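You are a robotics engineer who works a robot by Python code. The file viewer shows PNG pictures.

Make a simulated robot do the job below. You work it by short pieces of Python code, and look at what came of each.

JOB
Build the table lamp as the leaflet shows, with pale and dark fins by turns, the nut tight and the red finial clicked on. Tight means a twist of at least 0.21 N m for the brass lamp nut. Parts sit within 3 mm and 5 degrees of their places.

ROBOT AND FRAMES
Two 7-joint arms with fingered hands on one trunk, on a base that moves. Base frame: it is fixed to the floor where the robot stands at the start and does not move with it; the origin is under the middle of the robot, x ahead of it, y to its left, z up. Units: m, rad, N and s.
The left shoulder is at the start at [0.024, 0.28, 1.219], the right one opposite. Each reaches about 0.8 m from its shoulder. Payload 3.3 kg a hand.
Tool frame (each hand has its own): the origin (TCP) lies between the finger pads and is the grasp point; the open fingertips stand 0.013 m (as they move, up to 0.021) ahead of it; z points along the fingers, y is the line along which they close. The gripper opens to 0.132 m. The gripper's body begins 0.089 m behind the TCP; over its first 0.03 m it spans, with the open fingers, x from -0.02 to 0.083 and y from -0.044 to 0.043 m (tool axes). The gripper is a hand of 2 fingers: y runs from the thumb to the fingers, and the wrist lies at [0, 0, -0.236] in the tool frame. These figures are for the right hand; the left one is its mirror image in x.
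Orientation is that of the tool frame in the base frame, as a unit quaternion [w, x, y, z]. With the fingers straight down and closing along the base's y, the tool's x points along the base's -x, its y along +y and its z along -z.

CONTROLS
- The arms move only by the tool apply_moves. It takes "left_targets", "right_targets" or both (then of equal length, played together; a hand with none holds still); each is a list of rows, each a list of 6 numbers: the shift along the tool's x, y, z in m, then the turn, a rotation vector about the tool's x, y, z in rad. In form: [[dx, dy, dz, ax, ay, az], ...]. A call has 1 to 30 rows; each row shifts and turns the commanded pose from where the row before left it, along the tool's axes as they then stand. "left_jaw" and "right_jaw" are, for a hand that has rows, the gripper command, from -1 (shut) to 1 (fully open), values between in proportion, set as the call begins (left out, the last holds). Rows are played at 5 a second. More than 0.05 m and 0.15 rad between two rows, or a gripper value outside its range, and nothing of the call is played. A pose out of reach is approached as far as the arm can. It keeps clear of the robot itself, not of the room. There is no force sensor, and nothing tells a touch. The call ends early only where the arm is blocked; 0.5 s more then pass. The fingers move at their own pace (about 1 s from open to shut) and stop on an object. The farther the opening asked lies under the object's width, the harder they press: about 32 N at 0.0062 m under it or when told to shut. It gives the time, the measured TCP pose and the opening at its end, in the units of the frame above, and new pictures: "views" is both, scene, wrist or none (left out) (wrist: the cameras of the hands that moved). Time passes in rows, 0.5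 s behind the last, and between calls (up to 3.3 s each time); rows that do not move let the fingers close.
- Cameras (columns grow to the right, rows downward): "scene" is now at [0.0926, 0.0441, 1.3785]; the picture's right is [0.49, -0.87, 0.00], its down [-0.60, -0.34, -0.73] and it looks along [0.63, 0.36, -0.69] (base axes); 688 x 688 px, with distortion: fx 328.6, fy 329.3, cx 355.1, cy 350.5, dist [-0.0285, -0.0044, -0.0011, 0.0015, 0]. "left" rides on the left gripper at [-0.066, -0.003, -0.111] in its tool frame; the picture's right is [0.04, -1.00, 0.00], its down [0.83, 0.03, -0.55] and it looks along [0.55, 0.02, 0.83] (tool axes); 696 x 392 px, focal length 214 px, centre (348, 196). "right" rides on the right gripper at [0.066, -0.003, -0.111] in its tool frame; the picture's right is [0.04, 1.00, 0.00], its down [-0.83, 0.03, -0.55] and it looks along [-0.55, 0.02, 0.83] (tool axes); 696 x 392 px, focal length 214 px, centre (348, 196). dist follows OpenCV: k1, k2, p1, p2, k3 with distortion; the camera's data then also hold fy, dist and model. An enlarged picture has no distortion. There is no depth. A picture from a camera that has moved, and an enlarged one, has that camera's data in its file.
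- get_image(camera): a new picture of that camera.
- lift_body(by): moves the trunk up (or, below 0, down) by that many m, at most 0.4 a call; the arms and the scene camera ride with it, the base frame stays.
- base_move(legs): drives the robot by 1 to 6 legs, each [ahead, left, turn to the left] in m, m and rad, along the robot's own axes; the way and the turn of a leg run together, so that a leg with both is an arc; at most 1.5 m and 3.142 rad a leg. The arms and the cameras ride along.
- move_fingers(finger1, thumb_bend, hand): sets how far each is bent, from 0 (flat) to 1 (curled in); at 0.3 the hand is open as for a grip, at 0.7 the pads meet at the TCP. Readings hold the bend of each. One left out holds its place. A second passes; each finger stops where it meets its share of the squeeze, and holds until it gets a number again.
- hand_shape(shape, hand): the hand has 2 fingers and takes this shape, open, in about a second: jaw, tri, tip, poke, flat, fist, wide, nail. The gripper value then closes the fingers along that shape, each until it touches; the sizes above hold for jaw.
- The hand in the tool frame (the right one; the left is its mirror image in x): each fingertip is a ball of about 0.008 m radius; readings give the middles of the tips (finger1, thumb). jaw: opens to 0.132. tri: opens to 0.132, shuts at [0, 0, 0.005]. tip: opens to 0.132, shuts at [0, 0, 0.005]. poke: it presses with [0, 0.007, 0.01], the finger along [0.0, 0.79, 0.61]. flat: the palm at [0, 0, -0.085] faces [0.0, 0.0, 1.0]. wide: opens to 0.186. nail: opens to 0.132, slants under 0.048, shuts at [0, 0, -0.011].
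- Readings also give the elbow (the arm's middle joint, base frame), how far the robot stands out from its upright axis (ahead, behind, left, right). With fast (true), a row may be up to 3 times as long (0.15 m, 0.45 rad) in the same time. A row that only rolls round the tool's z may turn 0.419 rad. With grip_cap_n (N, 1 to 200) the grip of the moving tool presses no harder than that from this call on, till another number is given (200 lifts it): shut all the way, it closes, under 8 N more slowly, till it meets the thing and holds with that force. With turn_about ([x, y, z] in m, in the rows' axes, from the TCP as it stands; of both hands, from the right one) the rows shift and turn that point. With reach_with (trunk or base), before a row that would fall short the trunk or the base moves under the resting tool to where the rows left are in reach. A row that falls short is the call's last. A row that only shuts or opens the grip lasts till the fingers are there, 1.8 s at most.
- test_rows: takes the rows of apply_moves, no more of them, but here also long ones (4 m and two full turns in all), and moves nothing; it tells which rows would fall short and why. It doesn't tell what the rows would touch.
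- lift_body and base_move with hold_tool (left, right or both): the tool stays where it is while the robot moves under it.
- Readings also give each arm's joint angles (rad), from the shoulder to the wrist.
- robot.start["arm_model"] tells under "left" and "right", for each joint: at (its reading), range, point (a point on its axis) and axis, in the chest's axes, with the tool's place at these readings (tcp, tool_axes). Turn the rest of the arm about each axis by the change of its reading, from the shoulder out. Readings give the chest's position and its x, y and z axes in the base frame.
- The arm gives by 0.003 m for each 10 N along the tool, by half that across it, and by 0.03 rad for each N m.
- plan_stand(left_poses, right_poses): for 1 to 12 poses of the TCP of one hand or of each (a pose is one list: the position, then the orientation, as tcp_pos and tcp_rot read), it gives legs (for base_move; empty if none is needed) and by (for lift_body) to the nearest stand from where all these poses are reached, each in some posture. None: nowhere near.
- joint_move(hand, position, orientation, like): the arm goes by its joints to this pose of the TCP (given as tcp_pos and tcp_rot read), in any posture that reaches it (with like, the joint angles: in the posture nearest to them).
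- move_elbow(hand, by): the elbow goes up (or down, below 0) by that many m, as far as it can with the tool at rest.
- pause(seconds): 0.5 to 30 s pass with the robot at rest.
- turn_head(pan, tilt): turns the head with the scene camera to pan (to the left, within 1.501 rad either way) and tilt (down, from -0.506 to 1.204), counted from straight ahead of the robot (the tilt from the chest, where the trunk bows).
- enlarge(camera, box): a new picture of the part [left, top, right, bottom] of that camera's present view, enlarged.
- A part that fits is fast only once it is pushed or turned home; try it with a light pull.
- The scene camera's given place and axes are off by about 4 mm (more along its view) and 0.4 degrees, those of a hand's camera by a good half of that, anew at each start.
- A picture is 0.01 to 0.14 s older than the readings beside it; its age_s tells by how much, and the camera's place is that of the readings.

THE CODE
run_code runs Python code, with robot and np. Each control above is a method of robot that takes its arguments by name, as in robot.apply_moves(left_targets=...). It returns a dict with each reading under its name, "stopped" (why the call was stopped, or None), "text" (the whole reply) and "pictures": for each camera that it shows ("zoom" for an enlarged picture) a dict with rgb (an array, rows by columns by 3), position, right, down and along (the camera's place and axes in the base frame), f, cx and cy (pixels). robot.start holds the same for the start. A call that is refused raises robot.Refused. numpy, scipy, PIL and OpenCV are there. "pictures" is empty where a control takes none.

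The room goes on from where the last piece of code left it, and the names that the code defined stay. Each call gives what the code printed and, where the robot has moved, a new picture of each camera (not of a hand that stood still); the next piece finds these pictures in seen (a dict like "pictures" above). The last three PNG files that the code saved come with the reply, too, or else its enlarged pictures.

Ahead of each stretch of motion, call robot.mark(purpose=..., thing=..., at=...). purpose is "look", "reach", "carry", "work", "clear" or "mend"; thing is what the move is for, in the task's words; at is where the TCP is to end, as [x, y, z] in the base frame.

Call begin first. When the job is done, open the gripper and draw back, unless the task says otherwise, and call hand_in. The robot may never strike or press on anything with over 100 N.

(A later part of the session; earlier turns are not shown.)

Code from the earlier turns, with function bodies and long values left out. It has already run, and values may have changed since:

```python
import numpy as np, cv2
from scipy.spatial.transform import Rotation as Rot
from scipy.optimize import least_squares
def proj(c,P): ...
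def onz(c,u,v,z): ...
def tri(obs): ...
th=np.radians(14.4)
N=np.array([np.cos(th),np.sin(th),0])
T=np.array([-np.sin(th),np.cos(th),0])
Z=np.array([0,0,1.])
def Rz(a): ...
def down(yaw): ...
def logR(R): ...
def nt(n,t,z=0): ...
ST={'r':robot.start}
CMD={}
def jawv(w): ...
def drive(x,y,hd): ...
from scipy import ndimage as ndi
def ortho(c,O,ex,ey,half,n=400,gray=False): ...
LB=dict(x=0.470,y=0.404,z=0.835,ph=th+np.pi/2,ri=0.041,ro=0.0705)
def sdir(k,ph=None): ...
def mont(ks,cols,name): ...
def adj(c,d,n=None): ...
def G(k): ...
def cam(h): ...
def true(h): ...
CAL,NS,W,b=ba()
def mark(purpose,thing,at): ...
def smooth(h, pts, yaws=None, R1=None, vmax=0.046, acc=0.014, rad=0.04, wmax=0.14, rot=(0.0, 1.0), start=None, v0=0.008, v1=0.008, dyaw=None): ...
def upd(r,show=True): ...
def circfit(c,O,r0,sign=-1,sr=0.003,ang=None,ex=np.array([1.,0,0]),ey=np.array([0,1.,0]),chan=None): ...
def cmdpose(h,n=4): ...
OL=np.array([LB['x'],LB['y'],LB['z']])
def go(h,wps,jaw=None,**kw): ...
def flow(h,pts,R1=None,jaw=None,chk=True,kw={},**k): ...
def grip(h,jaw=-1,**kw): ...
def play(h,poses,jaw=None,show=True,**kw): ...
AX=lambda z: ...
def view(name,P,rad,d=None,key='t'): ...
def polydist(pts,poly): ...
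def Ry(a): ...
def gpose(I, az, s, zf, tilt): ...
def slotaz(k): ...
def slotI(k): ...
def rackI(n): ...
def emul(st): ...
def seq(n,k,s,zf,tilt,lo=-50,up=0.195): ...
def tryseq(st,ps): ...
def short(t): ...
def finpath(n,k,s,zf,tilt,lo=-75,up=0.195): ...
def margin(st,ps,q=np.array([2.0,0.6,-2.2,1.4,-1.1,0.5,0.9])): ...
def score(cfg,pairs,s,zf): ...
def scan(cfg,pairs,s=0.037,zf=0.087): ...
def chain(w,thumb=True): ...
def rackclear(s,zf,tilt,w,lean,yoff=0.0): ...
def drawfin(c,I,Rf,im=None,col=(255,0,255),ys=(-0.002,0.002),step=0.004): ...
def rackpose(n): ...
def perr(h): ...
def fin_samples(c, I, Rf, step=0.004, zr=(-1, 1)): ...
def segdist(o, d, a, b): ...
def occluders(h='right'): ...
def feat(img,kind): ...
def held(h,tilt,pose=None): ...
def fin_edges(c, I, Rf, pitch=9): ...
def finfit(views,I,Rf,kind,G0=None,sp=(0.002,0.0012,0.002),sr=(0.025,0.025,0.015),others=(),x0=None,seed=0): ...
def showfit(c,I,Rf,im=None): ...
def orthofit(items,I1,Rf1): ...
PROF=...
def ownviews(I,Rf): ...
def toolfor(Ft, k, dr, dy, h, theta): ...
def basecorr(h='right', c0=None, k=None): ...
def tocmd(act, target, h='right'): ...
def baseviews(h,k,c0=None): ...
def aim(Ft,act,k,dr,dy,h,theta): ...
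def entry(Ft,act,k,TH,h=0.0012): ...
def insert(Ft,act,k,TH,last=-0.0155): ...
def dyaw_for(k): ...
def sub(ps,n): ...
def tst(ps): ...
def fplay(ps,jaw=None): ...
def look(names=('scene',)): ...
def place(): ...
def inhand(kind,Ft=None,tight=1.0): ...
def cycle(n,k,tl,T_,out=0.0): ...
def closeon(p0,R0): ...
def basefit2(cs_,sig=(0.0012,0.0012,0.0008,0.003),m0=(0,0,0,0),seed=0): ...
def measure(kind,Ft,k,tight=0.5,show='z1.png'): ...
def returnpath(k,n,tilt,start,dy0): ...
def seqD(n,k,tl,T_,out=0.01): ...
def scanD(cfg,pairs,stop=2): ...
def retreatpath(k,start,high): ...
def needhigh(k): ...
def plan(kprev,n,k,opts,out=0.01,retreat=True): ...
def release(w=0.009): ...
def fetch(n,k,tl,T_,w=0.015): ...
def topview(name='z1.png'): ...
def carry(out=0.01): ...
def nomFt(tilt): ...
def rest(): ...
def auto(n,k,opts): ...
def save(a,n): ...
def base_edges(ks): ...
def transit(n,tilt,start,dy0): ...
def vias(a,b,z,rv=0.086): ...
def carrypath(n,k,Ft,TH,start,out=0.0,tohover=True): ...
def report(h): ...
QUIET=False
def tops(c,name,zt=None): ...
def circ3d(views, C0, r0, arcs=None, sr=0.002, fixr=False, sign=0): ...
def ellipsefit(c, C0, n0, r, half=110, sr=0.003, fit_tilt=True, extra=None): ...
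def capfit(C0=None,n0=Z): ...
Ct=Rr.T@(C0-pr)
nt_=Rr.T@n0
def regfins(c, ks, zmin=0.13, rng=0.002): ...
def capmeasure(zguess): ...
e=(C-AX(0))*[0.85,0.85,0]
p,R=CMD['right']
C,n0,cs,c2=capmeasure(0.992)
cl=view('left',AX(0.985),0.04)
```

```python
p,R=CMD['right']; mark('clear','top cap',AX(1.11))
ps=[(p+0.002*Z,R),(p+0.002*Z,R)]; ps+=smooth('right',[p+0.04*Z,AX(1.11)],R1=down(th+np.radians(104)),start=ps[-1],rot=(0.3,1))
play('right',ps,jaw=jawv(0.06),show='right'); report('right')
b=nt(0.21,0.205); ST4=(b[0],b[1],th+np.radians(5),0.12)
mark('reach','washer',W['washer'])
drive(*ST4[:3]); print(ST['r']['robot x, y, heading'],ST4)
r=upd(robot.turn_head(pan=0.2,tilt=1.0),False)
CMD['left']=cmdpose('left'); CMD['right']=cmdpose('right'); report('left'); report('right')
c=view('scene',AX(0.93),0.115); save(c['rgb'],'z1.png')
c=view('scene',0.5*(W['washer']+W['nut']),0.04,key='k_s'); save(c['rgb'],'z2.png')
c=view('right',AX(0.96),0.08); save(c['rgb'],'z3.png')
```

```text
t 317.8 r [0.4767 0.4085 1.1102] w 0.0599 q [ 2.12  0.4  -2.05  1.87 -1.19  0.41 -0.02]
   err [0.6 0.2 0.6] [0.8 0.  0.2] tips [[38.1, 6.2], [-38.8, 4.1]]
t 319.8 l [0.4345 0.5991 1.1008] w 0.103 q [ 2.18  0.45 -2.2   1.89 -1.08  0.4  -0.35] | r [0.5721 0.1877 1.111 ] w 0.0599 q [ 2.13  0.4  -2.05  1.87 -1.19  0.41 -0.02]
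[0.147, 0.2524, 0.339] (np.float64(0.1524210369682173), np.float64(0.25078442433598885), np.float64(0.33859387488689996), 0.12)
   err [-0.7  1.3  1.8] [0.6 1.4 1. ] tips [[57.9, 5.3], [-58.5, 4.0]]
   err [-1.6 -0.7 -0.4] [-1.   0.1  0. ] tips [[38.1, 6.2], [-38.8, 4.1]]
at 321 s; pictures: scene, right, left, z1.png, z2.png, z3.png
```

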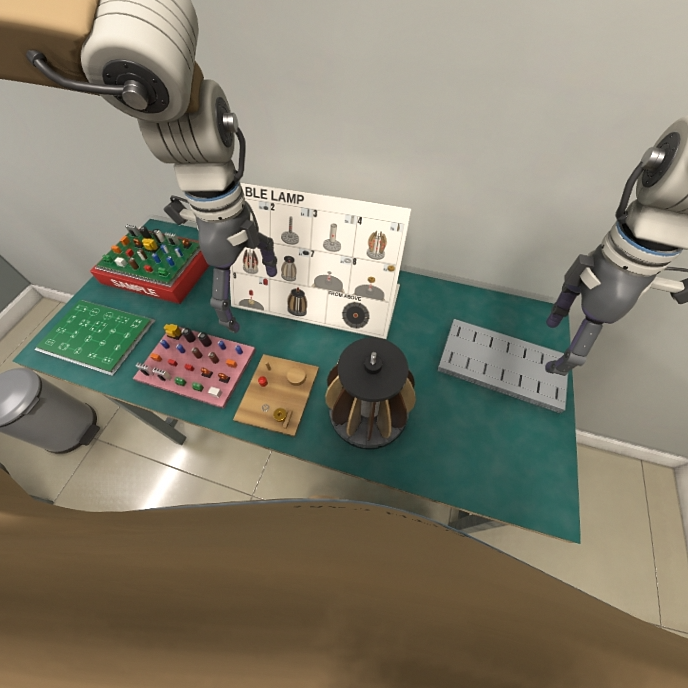

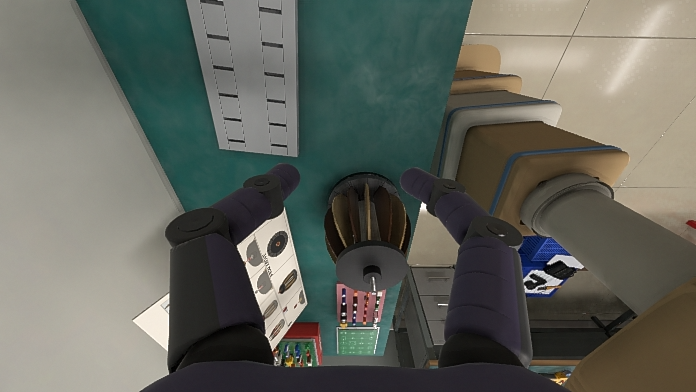

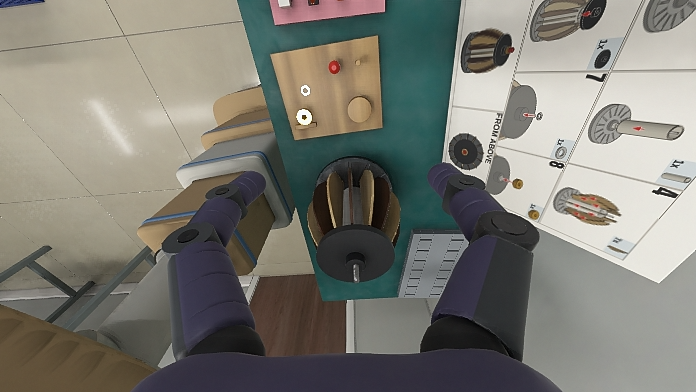

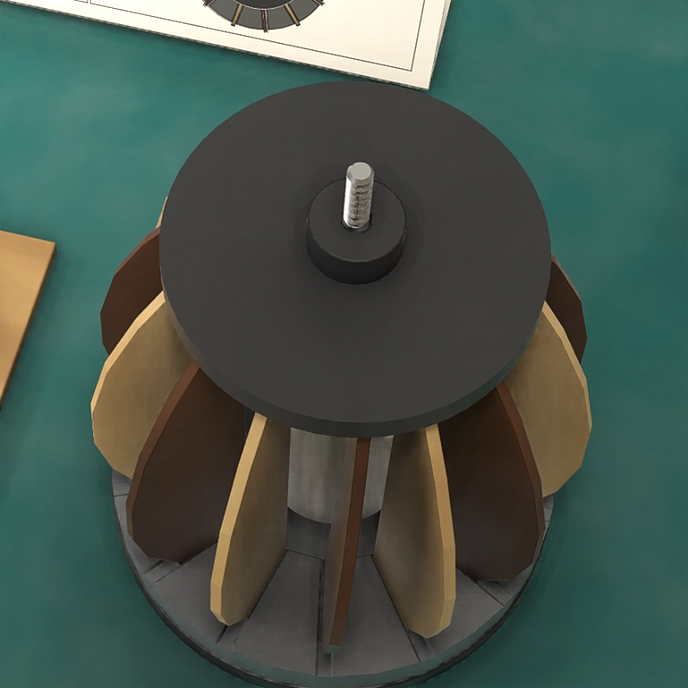

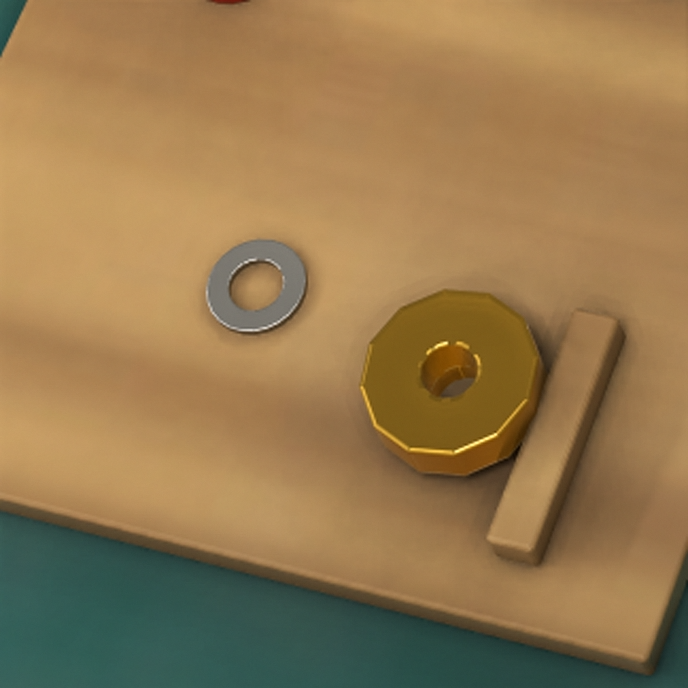

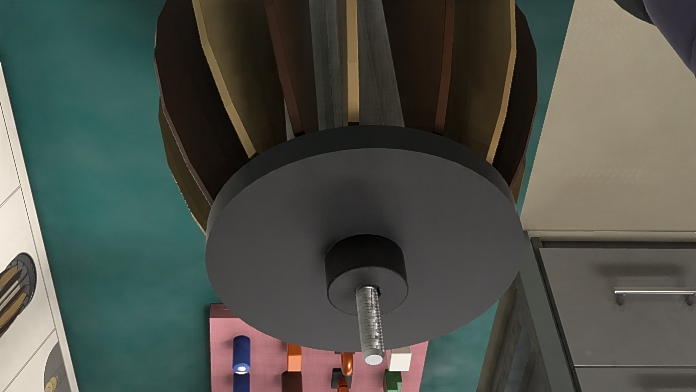

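```python
def hidden(o,P,k,leans=None):
    ts=np.linspace(0.002,0.25,250); d=(o-P)/np.linalg.norm(o-P); Q=P+ts[:,None]*d; r=np.linalg.norm((Q-OL)[:,:2],axis=1)
    if ((r<0.061)&(Q[:,2]>0.979)&(Q[:,2]<0.993)).any() or ((r<0.029)&(Q[:,2]<0.99)).any(): return True
    for j in range(14):
        if j==k: continue
        e,t=sdir(j); y=(Q-OL)@t; m=np.abs(y)<0.003
        if m.any() and (polydist(np.c_[(Q[m]-OL)@e-0.0421,Q[m,2]-LB['z']],PROF)[1]>-0.001).any(): return True
    return False
def leans(views,ph=0.0):
    LS=np.arange(-0.05,0.0501,0.002); out={}; data=[]
    for c in views:
        lg=np.log(c['rgb'].astype(np.float32)+12); o=np.array(c['position']); Dk={}
        for k in range(14):
            I,Rf=slotI(k)-0.0001*sdir(k)[0],Rz(slotaz(k)); S=[];NN=[];J=[]
            for q,nn,sil,_ in fin_edges(c,I,Rf,6):
                P=I+Rf@q
                if q[0]<0.015 or q[2]<0.003 or hidden(o,P,k): continue
                u=proj(c,P)[0]; s=np.arange(-50,50.01,0.5); pts=(u+s[:,None]*nn).astype(np.float32)[None]; p_=cv2.remap(lg,pts[...,0],pts[...,1],cv2.INTER_LINEAR)[0]
                gc=np.linalg.norm(ndi.gaussian_filter1d(p_,1.6,axis=0,order=1),axis=1); S.append(np.tanh(gc/0.03)*(gc/ndi.maximum_filter1d(gc+1e-6,7))**2); NN.append(nn)
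                J.append((proj(c,P+Rf[:,1]*(q[2]+0.007)*0.01)[0]-u)@nn/0.01)
            if len(S)>12: Dk[k]=(ndi.gaussian_filter1d(np.array(S),1.3,axis=1),np.array(NN),np.array(J))
        best=None
        for a in np.arange(-8,8.1,0.5):
            for b in np.arange(-8,8.1,0.5):
                tot=0; cur_={}
                for k,(S,NN,J) in Dk.items():
                    i=np.clip(np.round((NN@[a,b]+LS[:,None]*J+50)*2).astype(int),0,200); t=S[np.arange(len(J)),i].sum(1); cur_[k]=t; tot+=t.max()
                if best is None or tot>best[0]: best=(tot,a,b,cur_)
        print('shift',best[1:3],{k:(round(float(LS[t.argmax()]*168),1),round(float(t.max()/len(Dk[k][2])),2)) for k,t in best[3].items()})
LV=lambda:[view('scene',AX(0.9),0.105),view('right',AX(0.905),0.085),view('left',AX(0.905),0.085)]
leans(LV())
vw=[G('k_s'),view('left',W['washer'],0.015),G('c_r_tray'),G('zl')]
print('washer',circ3d(vw,W['washer'],0.008,[90]*4,0.0015),circ3d(vw,W['washer'],0.0042,[90]*4,0.001))
vn=[G('k_s'),view('left',W['nut'],0.022),G('c_r_tray'),G('zl'),G('zr')]
print('nut',circ3d(vn,W['nut'],0.0145,[90]*5,0.0015))
mont([ortho(c,W['nut'],-T,-N,0.025,300).astype(np.uint8) for c in vn[:3]],3,'z1.png')
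mont([ortho(G('zr'),W['nut']-[0,0,0.007],np.array([-0.96,0.27,0]),-Z,0.025,300).astype(np.uint8),ortho(G('zr'),W['finial']-[0,0,0.01],np.array([-0.96,0.29,0]),-Z,0.025,300).astype(np.uint8),ortho(G('zs'),W['finial']-[0,0,0.01],np.array([0.88,-0.46,0]),-Z,0.025,300).astype(np.uint8)],3,'z2.png')
```

```text
shift (np.float64(0.5), np.float64(-0.5)) {0: (-4.4, 0.26), 1: (-0.3, 0.45), 2: (-2.0, 0.39), 3: (0.0, 0.64), 4: (6.0, 0.66), 5: (0.3, 0.56), 6: (0.0, 0.49), 7: (7.1, 0.43), 8: (1.3, 0.35)}
shift (np.float64(2.0), np.float64(-1.0)) {4: (4.4, 0.39), 5: (-5.0, 0.44), 6: (-0.7, 0.49), 7: (5.7, 0.67), 8: (0.3, 0.54), 9: (-5.7, 0.46), 10: (5.4, 0.43), 11: (-0.3, 0.48)}
shift (np.float64(-1.0), np.float64(3.0)) {0: (0.0, 0.6), 1: (0.0, 0.62), 2: (0.0, 0.5), 3: (0.0, 0.46), 10: (8.4, 0.31), 11: (-0.7, 0.43), 12: (5.0, 0.44), 13: (-0.3, 0.57)}
washer (array([0.3621, 0.6013, 0.8103, 0.0082]), [(70, 58), (70, 70), (70, 63), (70, 68)]) (array([0.3619, 0.6018, 0.8095, 0.0045]), [(70, 70), (70, 56), (70, 68), (70, 69)])
nut (array([0.3637, 0.5606, 0.8231, 0.0136]), [(70, 70), (67, 64), (70, 65), (70, 67), (70, 57)])
at 321 s; pictures: z1.png, z2.png
```

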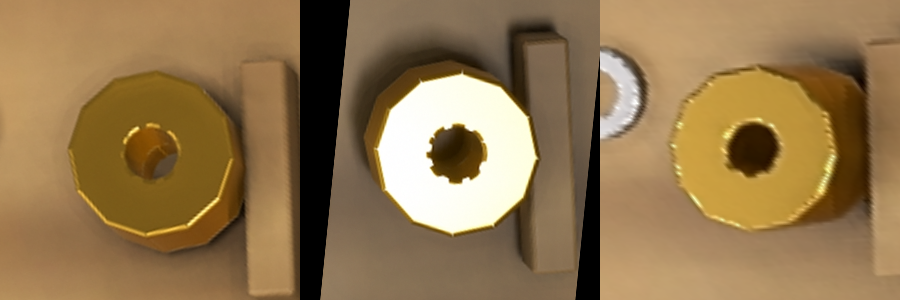

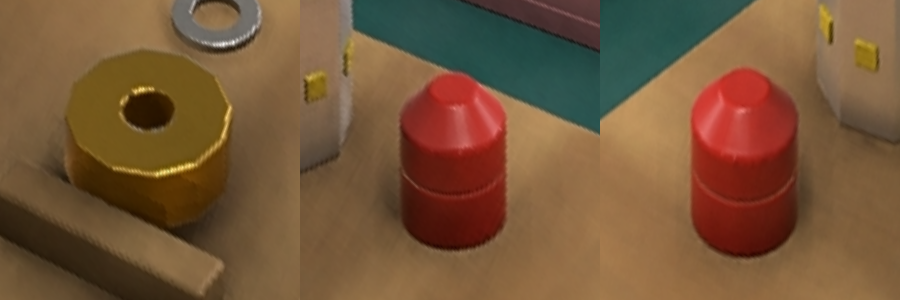

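```python
import inspect
r=robot.get_image(camera='left')
print(r['text'][:3000])
save(r['pictures']['left']['rgb'],'l.png')
r=robot.get_image(camera='scene')
save(r['pictures']['scene']['rgb'],'s.png')
```

```text
taken
at 321 s; pictures: l.png, s.png
```

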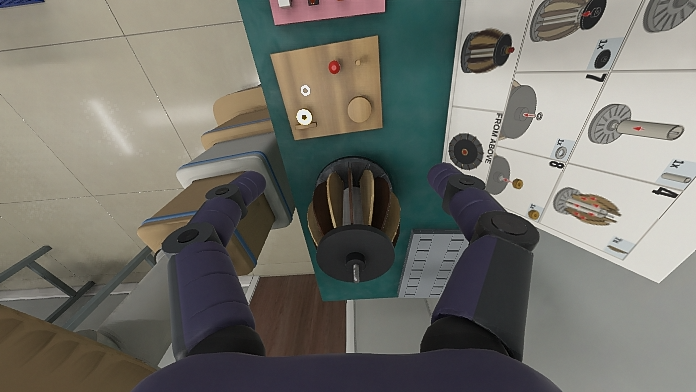

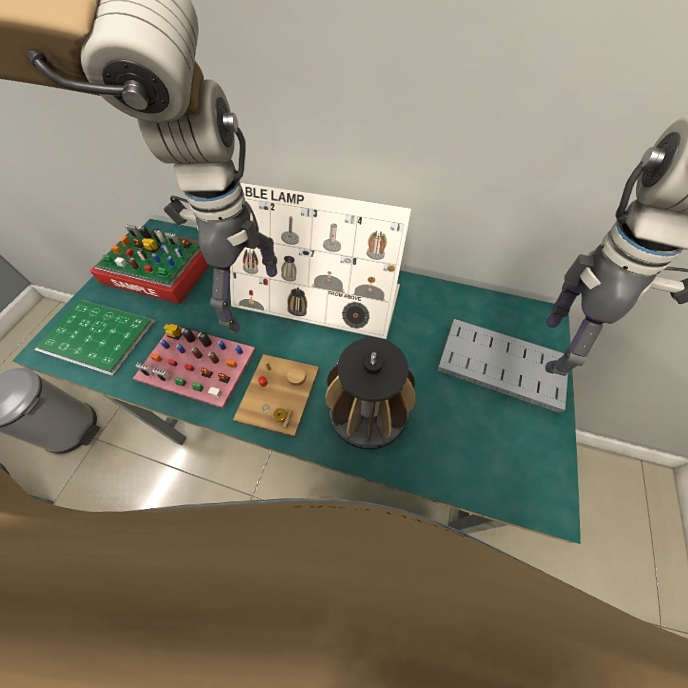

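```python
print(ST['r']['text'])
print(W.keys(), QUIET)
a=view('left',[0.363,0.58,0.812],0.04); save(a['rgb'],'a.png')
z=robot.enlarge(camera='left',box=[440,10,640,230]); save(z['pictures']['zoom']['rgb'],'b.png')
a=view('scene',[0.363,0.58,0.812],0.05); save(a['rgb'],'c.png')
```

```text
time_s: 321.3
left_tcp_pos: [0.4346, 0.5993, 1.1008]
left_tcp_rot: [0.001, 0.772, -0.636, 0.0]
left_gripper_width: 0.103
left_shape: jaw
left_bend: [0.4, 0.38]
left_fingertips: [[0.0005, 0.0579, 0.0053], [0.0001, -0.0585, 0.004]]
left_joint angles: [2.183, 0.454, -2.204, 1.894, -1.08, 0.405, -0.351]
left_elbow: [0.2607, 0.7008, 1.478]
right_tcp_pos: [0.5723, 0.1878, 1.1109]
right_tcp_rot: [0.0, 0.78, -0.626, 0.001]
right_gripper_width: 0.0599
right_shape: jaw
right_bend: [0.52, 0.51]
right_fingertips: [[0.0005, 0.0381, 0.0062], [0.0, -0.0388, 0.0041]]
right_joint angles: [2.126, 0.398, -2.046, 1.873, -1.189, 0.407, -0.017]
right_elbow: [0.5203, -0.0088, 1.4688]
trunk travel left (down, up): [-0.617, 0.144]
robot x, y, heading: [0.1469, 0.2526, 0.339]
stands out: [0.46, 0.304, 0.458, 0.436]
chest position: [0.1559, 0.253, 1.3368]
chest axes: [[0.943, 0.3328, -0.0076], [-0.3328, 0.943, -0.0002], [0.0071, 0.0027, 1.0]]
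head pan, tilt: [0.201, 0.998]
dict_keys(['washer', 'nut', 'c1', 'c2', 'c3', 'finial', 'led', 'tube', 'rod', 'cap', 'rFL', 'rFR', 'rBL', 'P3', 'P4', 'P2']) False
at 321 s; pictures: a.png, b.png, c.png
```

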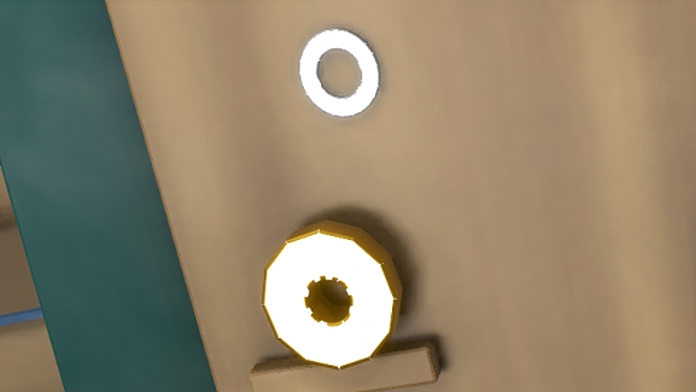

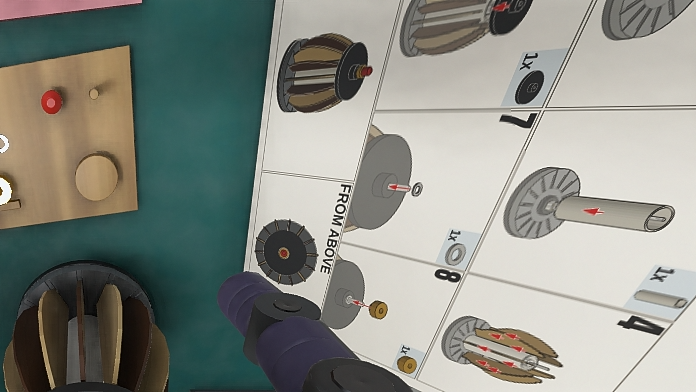

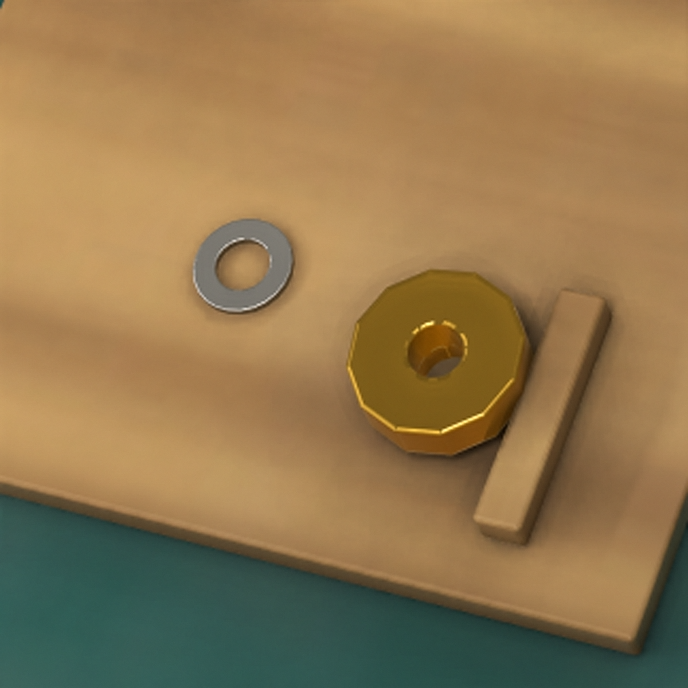

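```python
WA=np.array([0.3620,0.6015,0.8098])
mark('reach','washer',[WA[0],WA[1],0.815])
r=robot.hand_shape(shape='nail',hand='left'); upd(r,'left'); print(r['left_fingertips'],r['left_bend'])
p0,R0=cmdpose('left'); print((p0-CMD['left'][0])*1000, logR(R0@CMD['left'][1].T)*1000)
CMD['left']=(p0,R0)
YW=np.radians(14.4+90)
flow('left',[[WA[0],WA[1],0.93],[WA[0],WA[1],0.835]],R1=down(YW),jaw=jawv(0.027),rad=0.08,v1=0.005)
print(ST['r']['left_fingertips'],ST['r']['left_bend'],ST['r']['left_gripper_width'])
a=view('left',WA,0.035); save(a['rgb'],'a.png')
b=view('scene',WA+[0,0,0.015],0.045); save(b['rgb'],'b.png')
```

```text
t 322.2 l [0.4346 0.5992 1.1008] w 0.1299 q [ 2.18  0.45 -2.2   1.89 -1.08  0.4  -0.35]
[[-0.0003, 0.0734, 0.0054], [0.0006, -0.073, 0.0046]] [0.31, 0.31]
[0.6437 0.0738 0.3506] [ 0.0159 -0.1629 -0.3261]
t 325.2 l [0.3626 0.6012 0.8358] w 0.0266 q [ 1.39  0.54 -2.18  1.74 -0.89 -0.27 -0.5 ]
   err [ 1.3 -0.3  1.5] [ 0.6 -0.3  0.8] tips [[20.9, -11.4], [-21.2, -10.4]]
[[-0.0002, 0.0209, -0.0114], [0.0002, -0.0212, -0.0104]] [0.67, 0.51] 0.0266
at 325 s; pictures: scene, left, a.png, b.png
```

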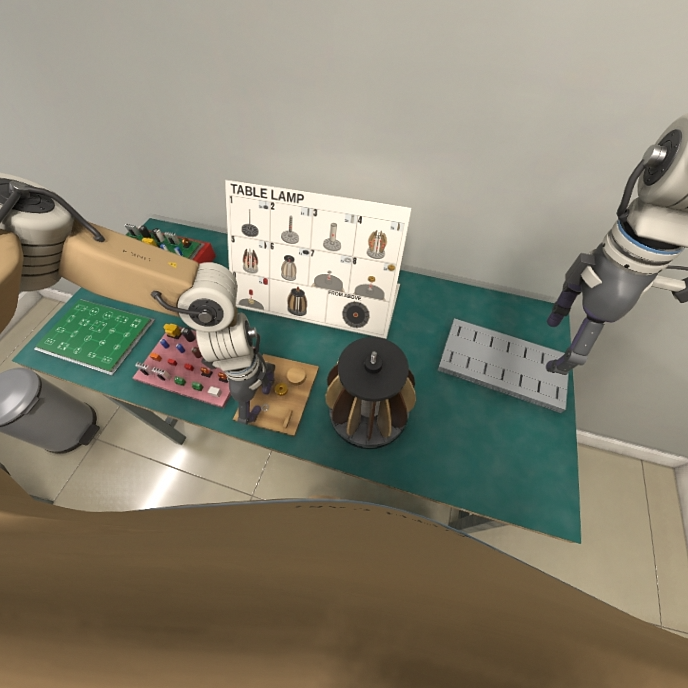

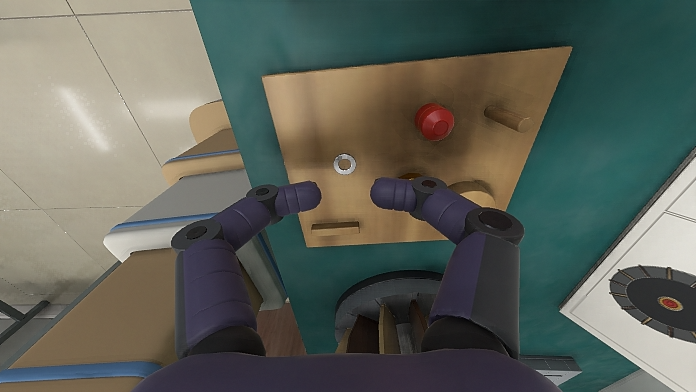

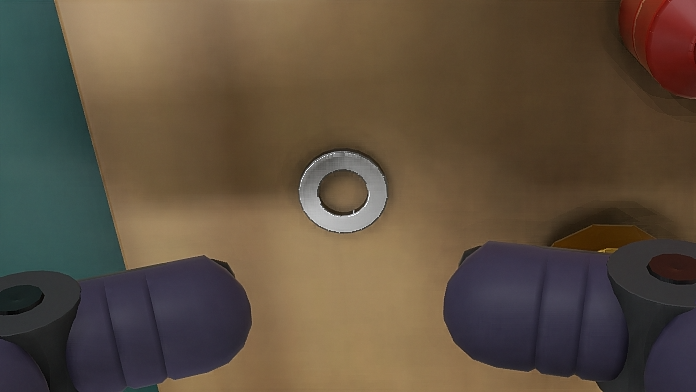

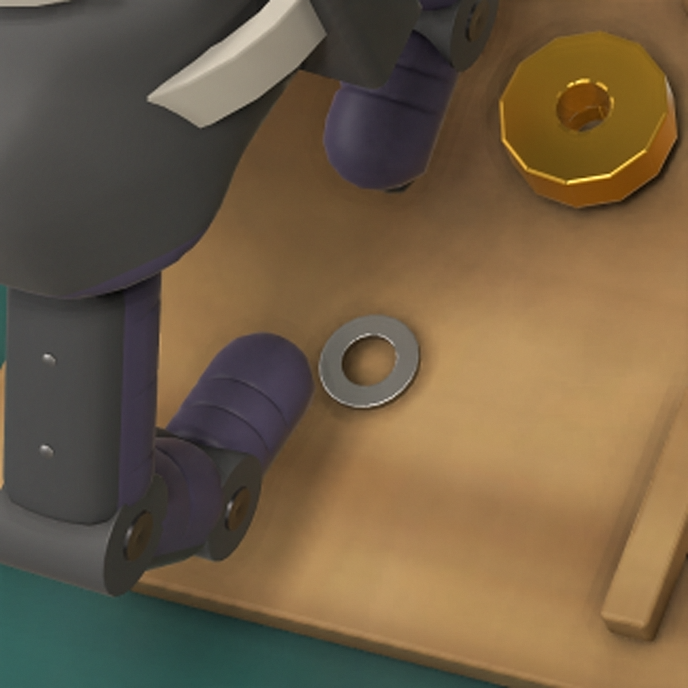

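```python
print(ST['r']['text'])
s=view('scene',[0.40,0.60,0.812],0.10); save(s['rgb'],'a.png')
a=view('left',WA,0.014)
print('washer',circfit(a,WA,0.008,sign=0,sr=0.0018),circfit(a,WA,0.0042,sign=0,sr=0.0015))
b=view('scene',WA,0.02)
print('washer scene',circfit(b,WA,0.008,sign=0,sr=0.0018))
print(circ3d([a,b],WA,0.008,sr=0.0015))
pt,Rt=true('left'); print(pt,logR(Rt@CMD['left'][1].T))
c=view('scene',AX(0.93),0.14); save(c['rgb'],'b.png')
```

```text
time_s: 325.2
left_tcp_pos: [0.3626, 0.6012, 0.8358]
left_tcp_rot: [0.001, 0.791, -0.612, -0.002]
left_gripper_width: 0.0266
left_shape: nail
left_bend: [0.67, 0.51]
left_fingertips: [[-0.0002, 0.0209, -0.0114], [0.0002, -0.0212, -0.0104]]
left_joint angles: [1.389, 0.543, -2.183, 1.744, -0.892, -0.271, -0.499]
left_elbow: [0.2745, 0.7313, 1.2727]
right_tcp_pos: [0.5722, 0.188, 1.111]
right_tcp_rot: [0.0, 0.78, -0.625, 0.001]
right_gripper_width: 0.0599
right_shape: jaw
right_bend: [0.52, 0.51]
right_fingertips: [[0.0005, 0.0381, 0.0062], [0.0, -0.0388, 0.0041]]
right_joint angles: [2.129, 0.398, -2.044, 1.871, -1.192, 0.412, -0.017]
right_elbow: [0.5225, -0.0101, 1.4686]
left joints allow a turn about the tool's z of: [2.618, -3.84]
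trunk travel left (down, up): [-0.617, 0.144]
robot x, y, heading: [0.1469, 0.2526, 0.339]
stands out: [0.451, 0.304, 0.485, 0.436]
chest position: [0.1566, 0.2521, 1.3339]
chest axes: [[0.943, 0.3328, -0.0076], [-0.3328, 0.943, -0.0003], [0.0071, 0.0028, 1.0]]
head pan, tilt: [0.201, 0.998]
washer (array([0.3626, 0.6011, 0.8098]), np.float64(0.007800221813072829), 90) (array([0.3626, 0.601 , 0.8098]), np.float64(0.004515497824668668), 89)
washer scene (array([0.3616, 0.6021, 0.8098]), np.float64(0.00795376237471817), 89)
(array([0.3616, 0.6016, 0.8108, 0.008 ]), [(70, 36), (70, 70)])
[0.3633 0.6012 0.8365] [-0.0009  0.0036  0.003 ]
at 325 s; pictures: a.png, b.png
```

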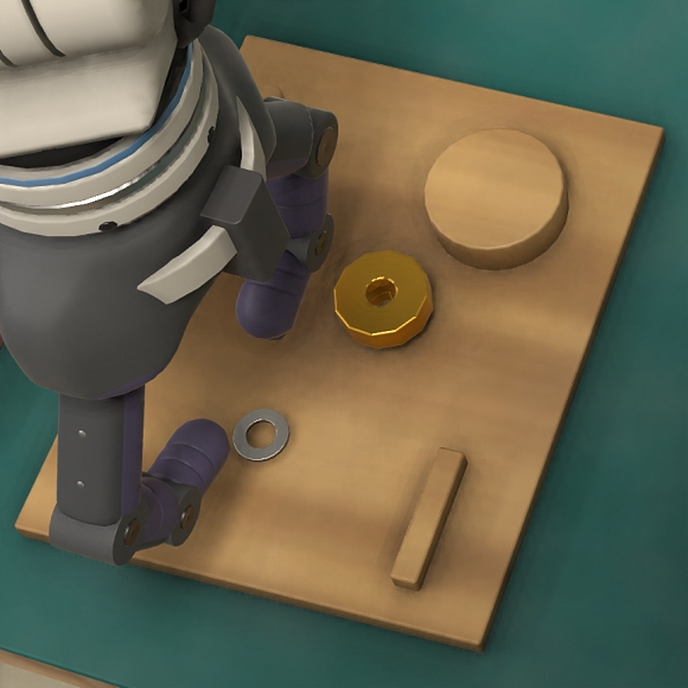

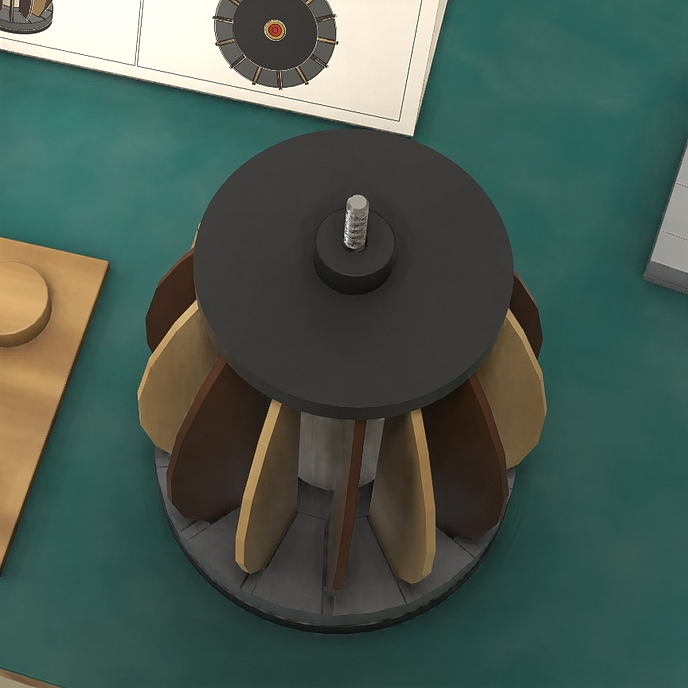

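```python
u,v=381,291
Pn=onz(s,u,v,0.823); print(Pn)
b=view('scene',Pn,0.025); print(circfit(b,Pn,0.0138,sign=0,sr=0.002),circfit(b,Pn,0.0042,sign=0,sr=0.0015))
a2=view('left',WA,0.035); b2=view('scene',WA+[0,0,0.015],0.045)
P,res=tri([(a2,468,252),(b2,400,188)]); print('nail',P,res,Rt.T@(P-pt))
cl=adj(cam('left'),CAL['left'])
a3=view('left',pt+Rt@[0,-0.04,-0.02],0.03); b3=view('scene',pt+Rt@[0,-0.04,-0.02],0.035)
save(a3['rgb'],'a.png'); save(b3['rgb'],'b.png')
c3=view('right',pt+Rt@[0,-0.0,-0.01],0.06); save(c3['rgb'],'c.png')
```

```text
[0.4122 0.5943 0.823 ]
(array([0.4122, 0.5943, 0.823 ]), np.float64(0.013445545890810186), 71) (array([0.4119, 0.5941, 0.823 ]), np.float64(0.004369229189738354), 77)
nail [0.3821 0.6059 0.8326] [0.0004, 0.0004] [ 0.0002 -0.0194  0.0038]
at 325 s; pictures: a.png, b.png, c.png
```

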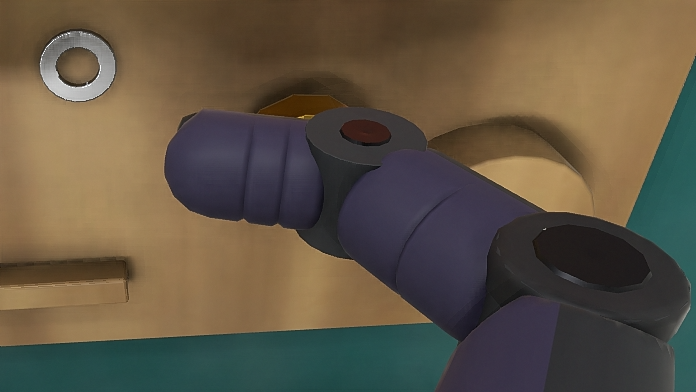

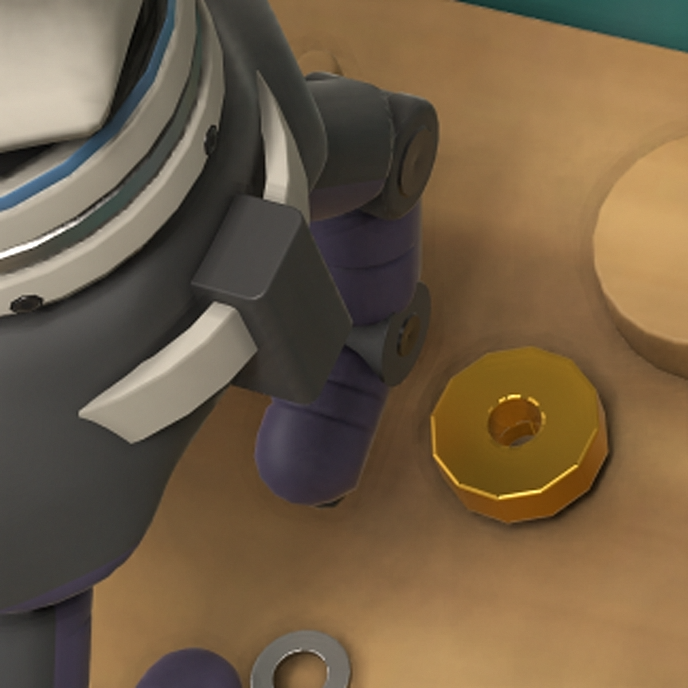

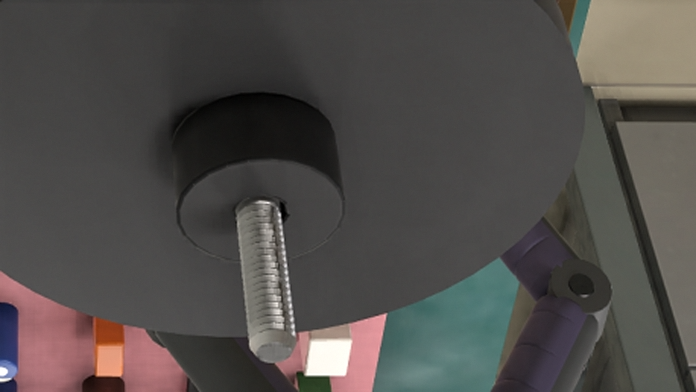

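```python
def symfit(oa,ob,x0):
    def f(x):
        return np.r_[proj(oa[0],pt+Rt@[-x[0],x[1],x[2]])[0]-oa[1:],proj(ob[0],pt+Rt@[x[0],x[1],x[2]])[0]-ob[1:]]
    s_=least_squares(f,x0,x_scale=1e-3); return (s_.x*1000).round(1),s_.fun.round(1)
print('knuckle',symfit((a3,366,131),(b3,407,335),[0.01,-0.045,-0.02]))
print('nail',symfit((a3,184,116),(b3,331,506),[0.004,-0.018,-0.002]))
z=view('scene',pt+Rt@[0,-0.018,-0.004],0.012); z2=view('left',pt+Rt@[0,-0.018,-0.004],0.008)
save(z['rgb'],'a.png'); save(z2['rgb'],'b.png')
```

```text
knuckle (array([  7. , -43.8, -14.6]), array([-2.2, -0.5,  0.6, -2.4]))
nail (array([  1.4, -18.6,   1.7]), array([0.6, 0.9, 0.6, 0.8]))
at 325 s; pictures: a.png, b.png
```

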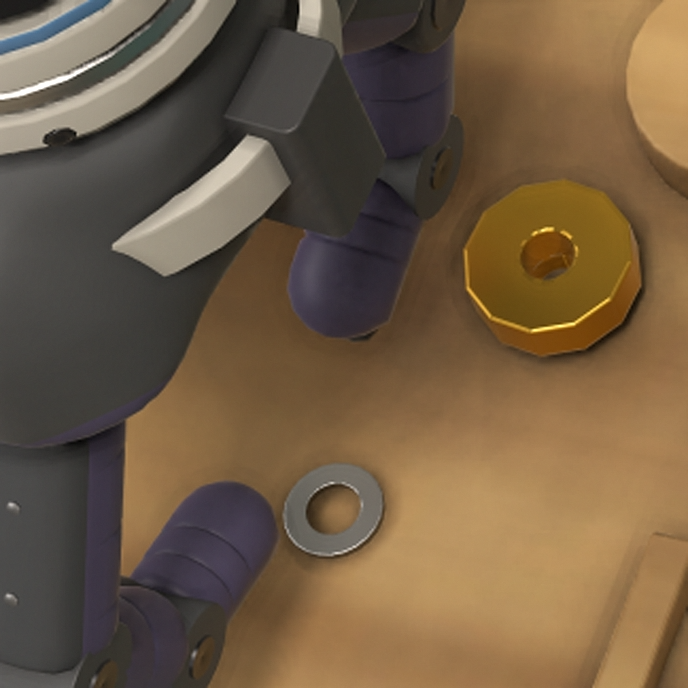

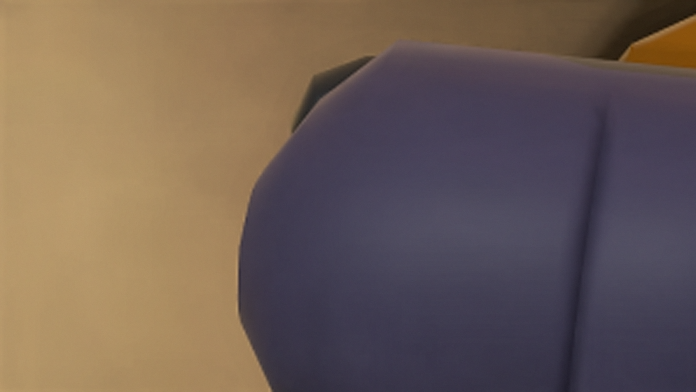

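```python
YW2=YW+np.radians(9)
WA=np.array([0.3625,0.6012,0.8098])
e=perr('left'); print(e)
tgt=np.array([WA[0]-e[0],WA[1]-e[1],0.8115])
flow('left',[tgt],R1=down(YW2),rot=(0,0.55),vmax=0.008,v0=0.004,v1=0.003)
pt,Rt=true('left'); print(pt)
a=view('left',WA,0.02); save(a['rgb'],'a.png')
C,r_,n_=circfit(a,WA,0.008,sign=0,sr=0.0018); print(C,r_,n_,(Rt.T@(C-pt)*1000).round(1))
b=view('scene',WA+[0,0,0.005],0.04); save(b['rgb'],'b.png')
```

```text
[ 0.0011 -0.0003  0.0013]
t 326.5 l [0.3622 0.6006 0.8126] w 0.0266 q [ 1.31  0.53 -2.16  1.66 -0.86 -0.29 -0.4 ]
   err [-1.1 -0.3  2.1] [ 0.8 -0.9  1.1] tips [[20.9, -11.4], [-21.2, -10.4]]
[0.3603 0.6012 0.8136]
[0.3613 0.601  0.8098] 0.007951438432239763 90 [ 0.6 -0.8  3.8]
at 326 s; pictures: scene, left, a.png, b.png
```

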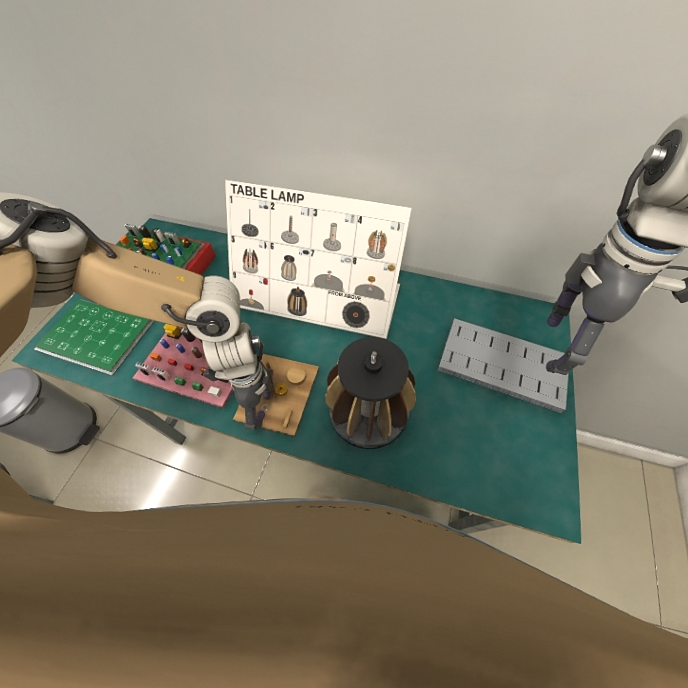

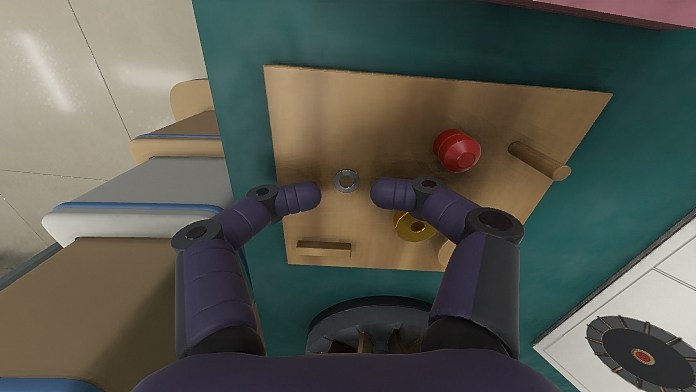

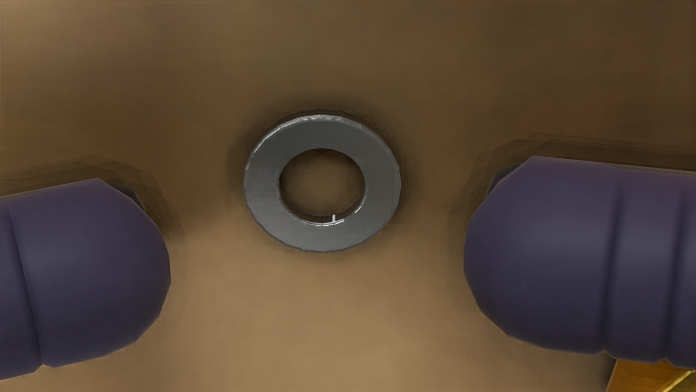

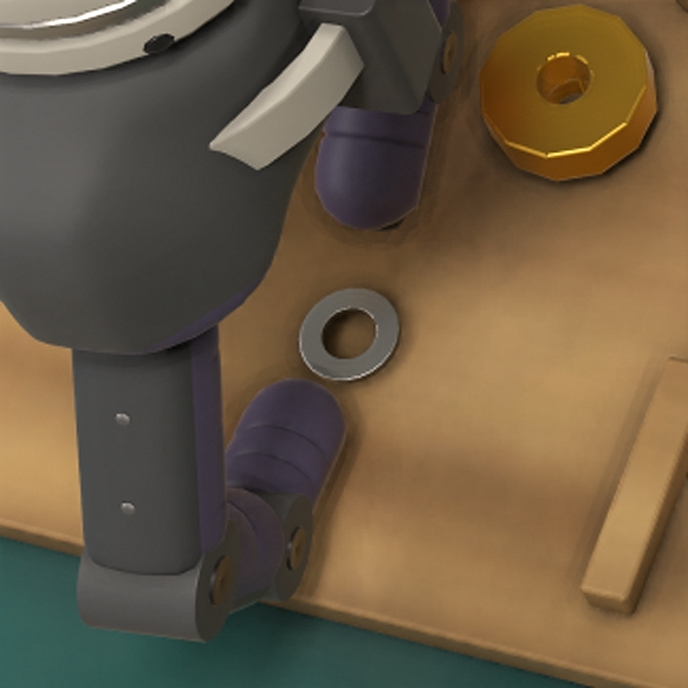

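```python
p,R=CMD['left']
go('left',[(p+R@[0.0003,-0.0005,0.005],None,dict(n=2)),(p+R@[0.0003,-0.0005,0.0088],None,dict(n=2))])
pt,Rt=true('left'); print(pt,ST['r']['left_fingertips'],ST['r']['left_gripper_width'])
a=view('left',WA,0.02); save(a['rgb'],'a.png')
C,r_,n_=circfit(a,WA,0.008,sign=0,sr=0.0018); print(C,r_,n_,(Rt.T@(C-pt)*1000).round(1))
b=view('scene',WA+[0,0,0.005],0.03); save(b['rgb'],'b.png')
```

```text
t 327.4 l [0.3612 0.602  0.8037] w 0.0265 q [ 1.29  0.52 -2.17  1.63 -0.85 -0.29 -0.42]
   err [-0.1  0.3  3.2] [-0.8  0.6  1. ] tips [[20.9, -11.4], [-21.9, -12.2]]
[0.3619 0.6017 0.8059] [[-0.0002, 0.0209, -0.0114], [-0.0003, -0.0219, -0.0122]] 0.0265
[0.3619 0.6015 0.8098] 0.007956558036997262 89 [ 0.2  0.1 -3.9]
at 327 s; pictures: scene, left, a.png, b.png
```

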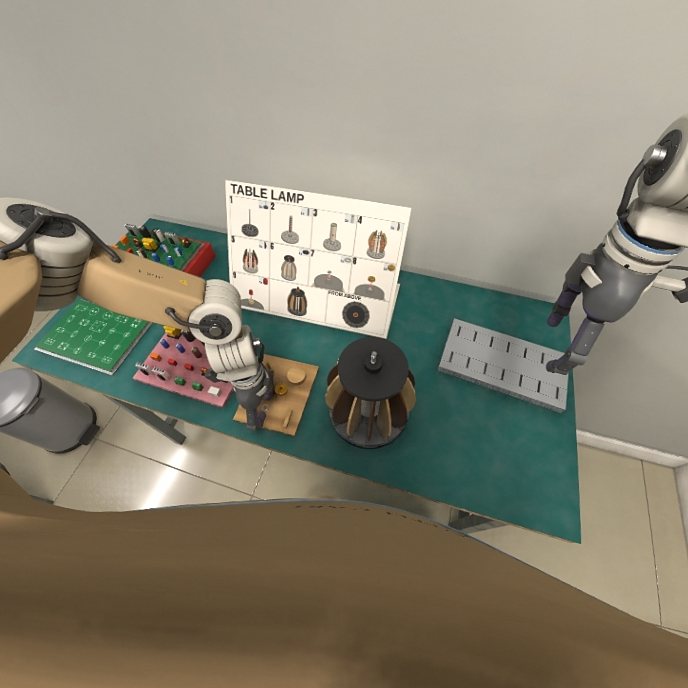

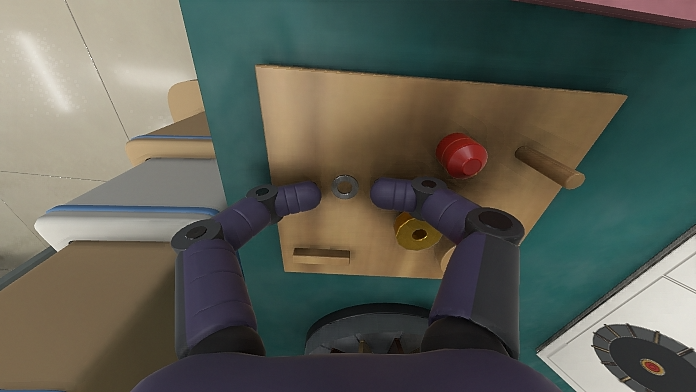

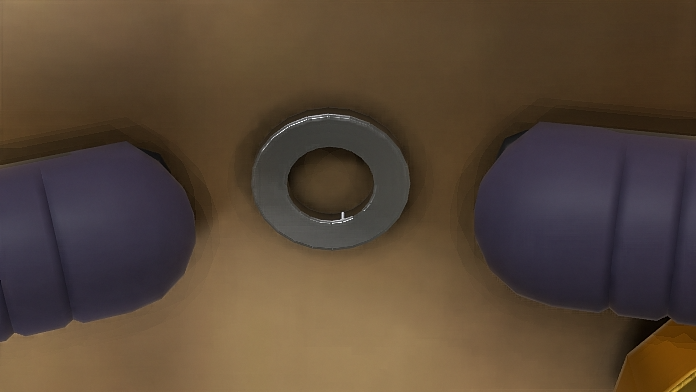

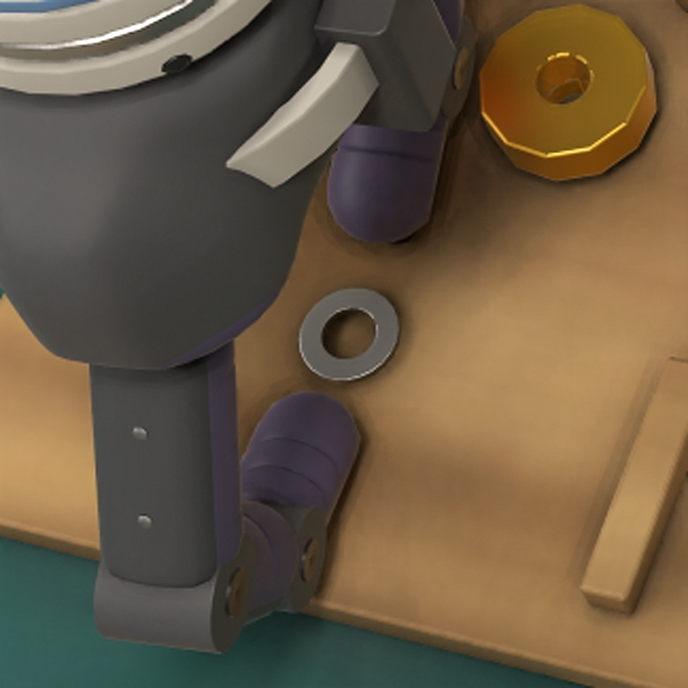

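```python
p,R=CMD['left']
go('left',[(p+R@[0,0,0.001],None,dict(n=1))])
grip('left',jaw=-1,grip_cap_n=5)
pt,Rt=true('left'); print(pt,ST['r']['left_fingertips'],ST['r']['left_gripper_width'])
a=view('left',WA,0.02); save(a['rgb'],'a.png')
b=view('scene',WA+[0,0,0.005],0.03); save(b['rgb'],'b.png')
```

```text
t 327.9 l [0.361  0.6018 0.8036] w 0.0268 q [ 1.29  0.52 -2.17  1.63 -0.84 -0.29 -0.42]
   err [-0.3  0.1  4.1] [-1.   0.4  1.9] tips [[20.9, -11.4], [-21.9, -12.2]]
t 328.6 l [0.3609 0.6    0.803 ] w 0.0174 q [ 1.29  0.52 -2.17  1.63 -0.84 -0.29 -0.42]
   err [-0.1 -1.1  3.5] [-1.1 -1.4  1.3] tips [[15.0, -11.0], [-16.3, -12.2]]
[0.3618 0.6003 0.8052] [[-0.0004, 0.015, -0.011], [0.0003, -0.0163, -0.0122]] 0.0174
at 329 s; pictures: scene, left, a.png, b.png
```

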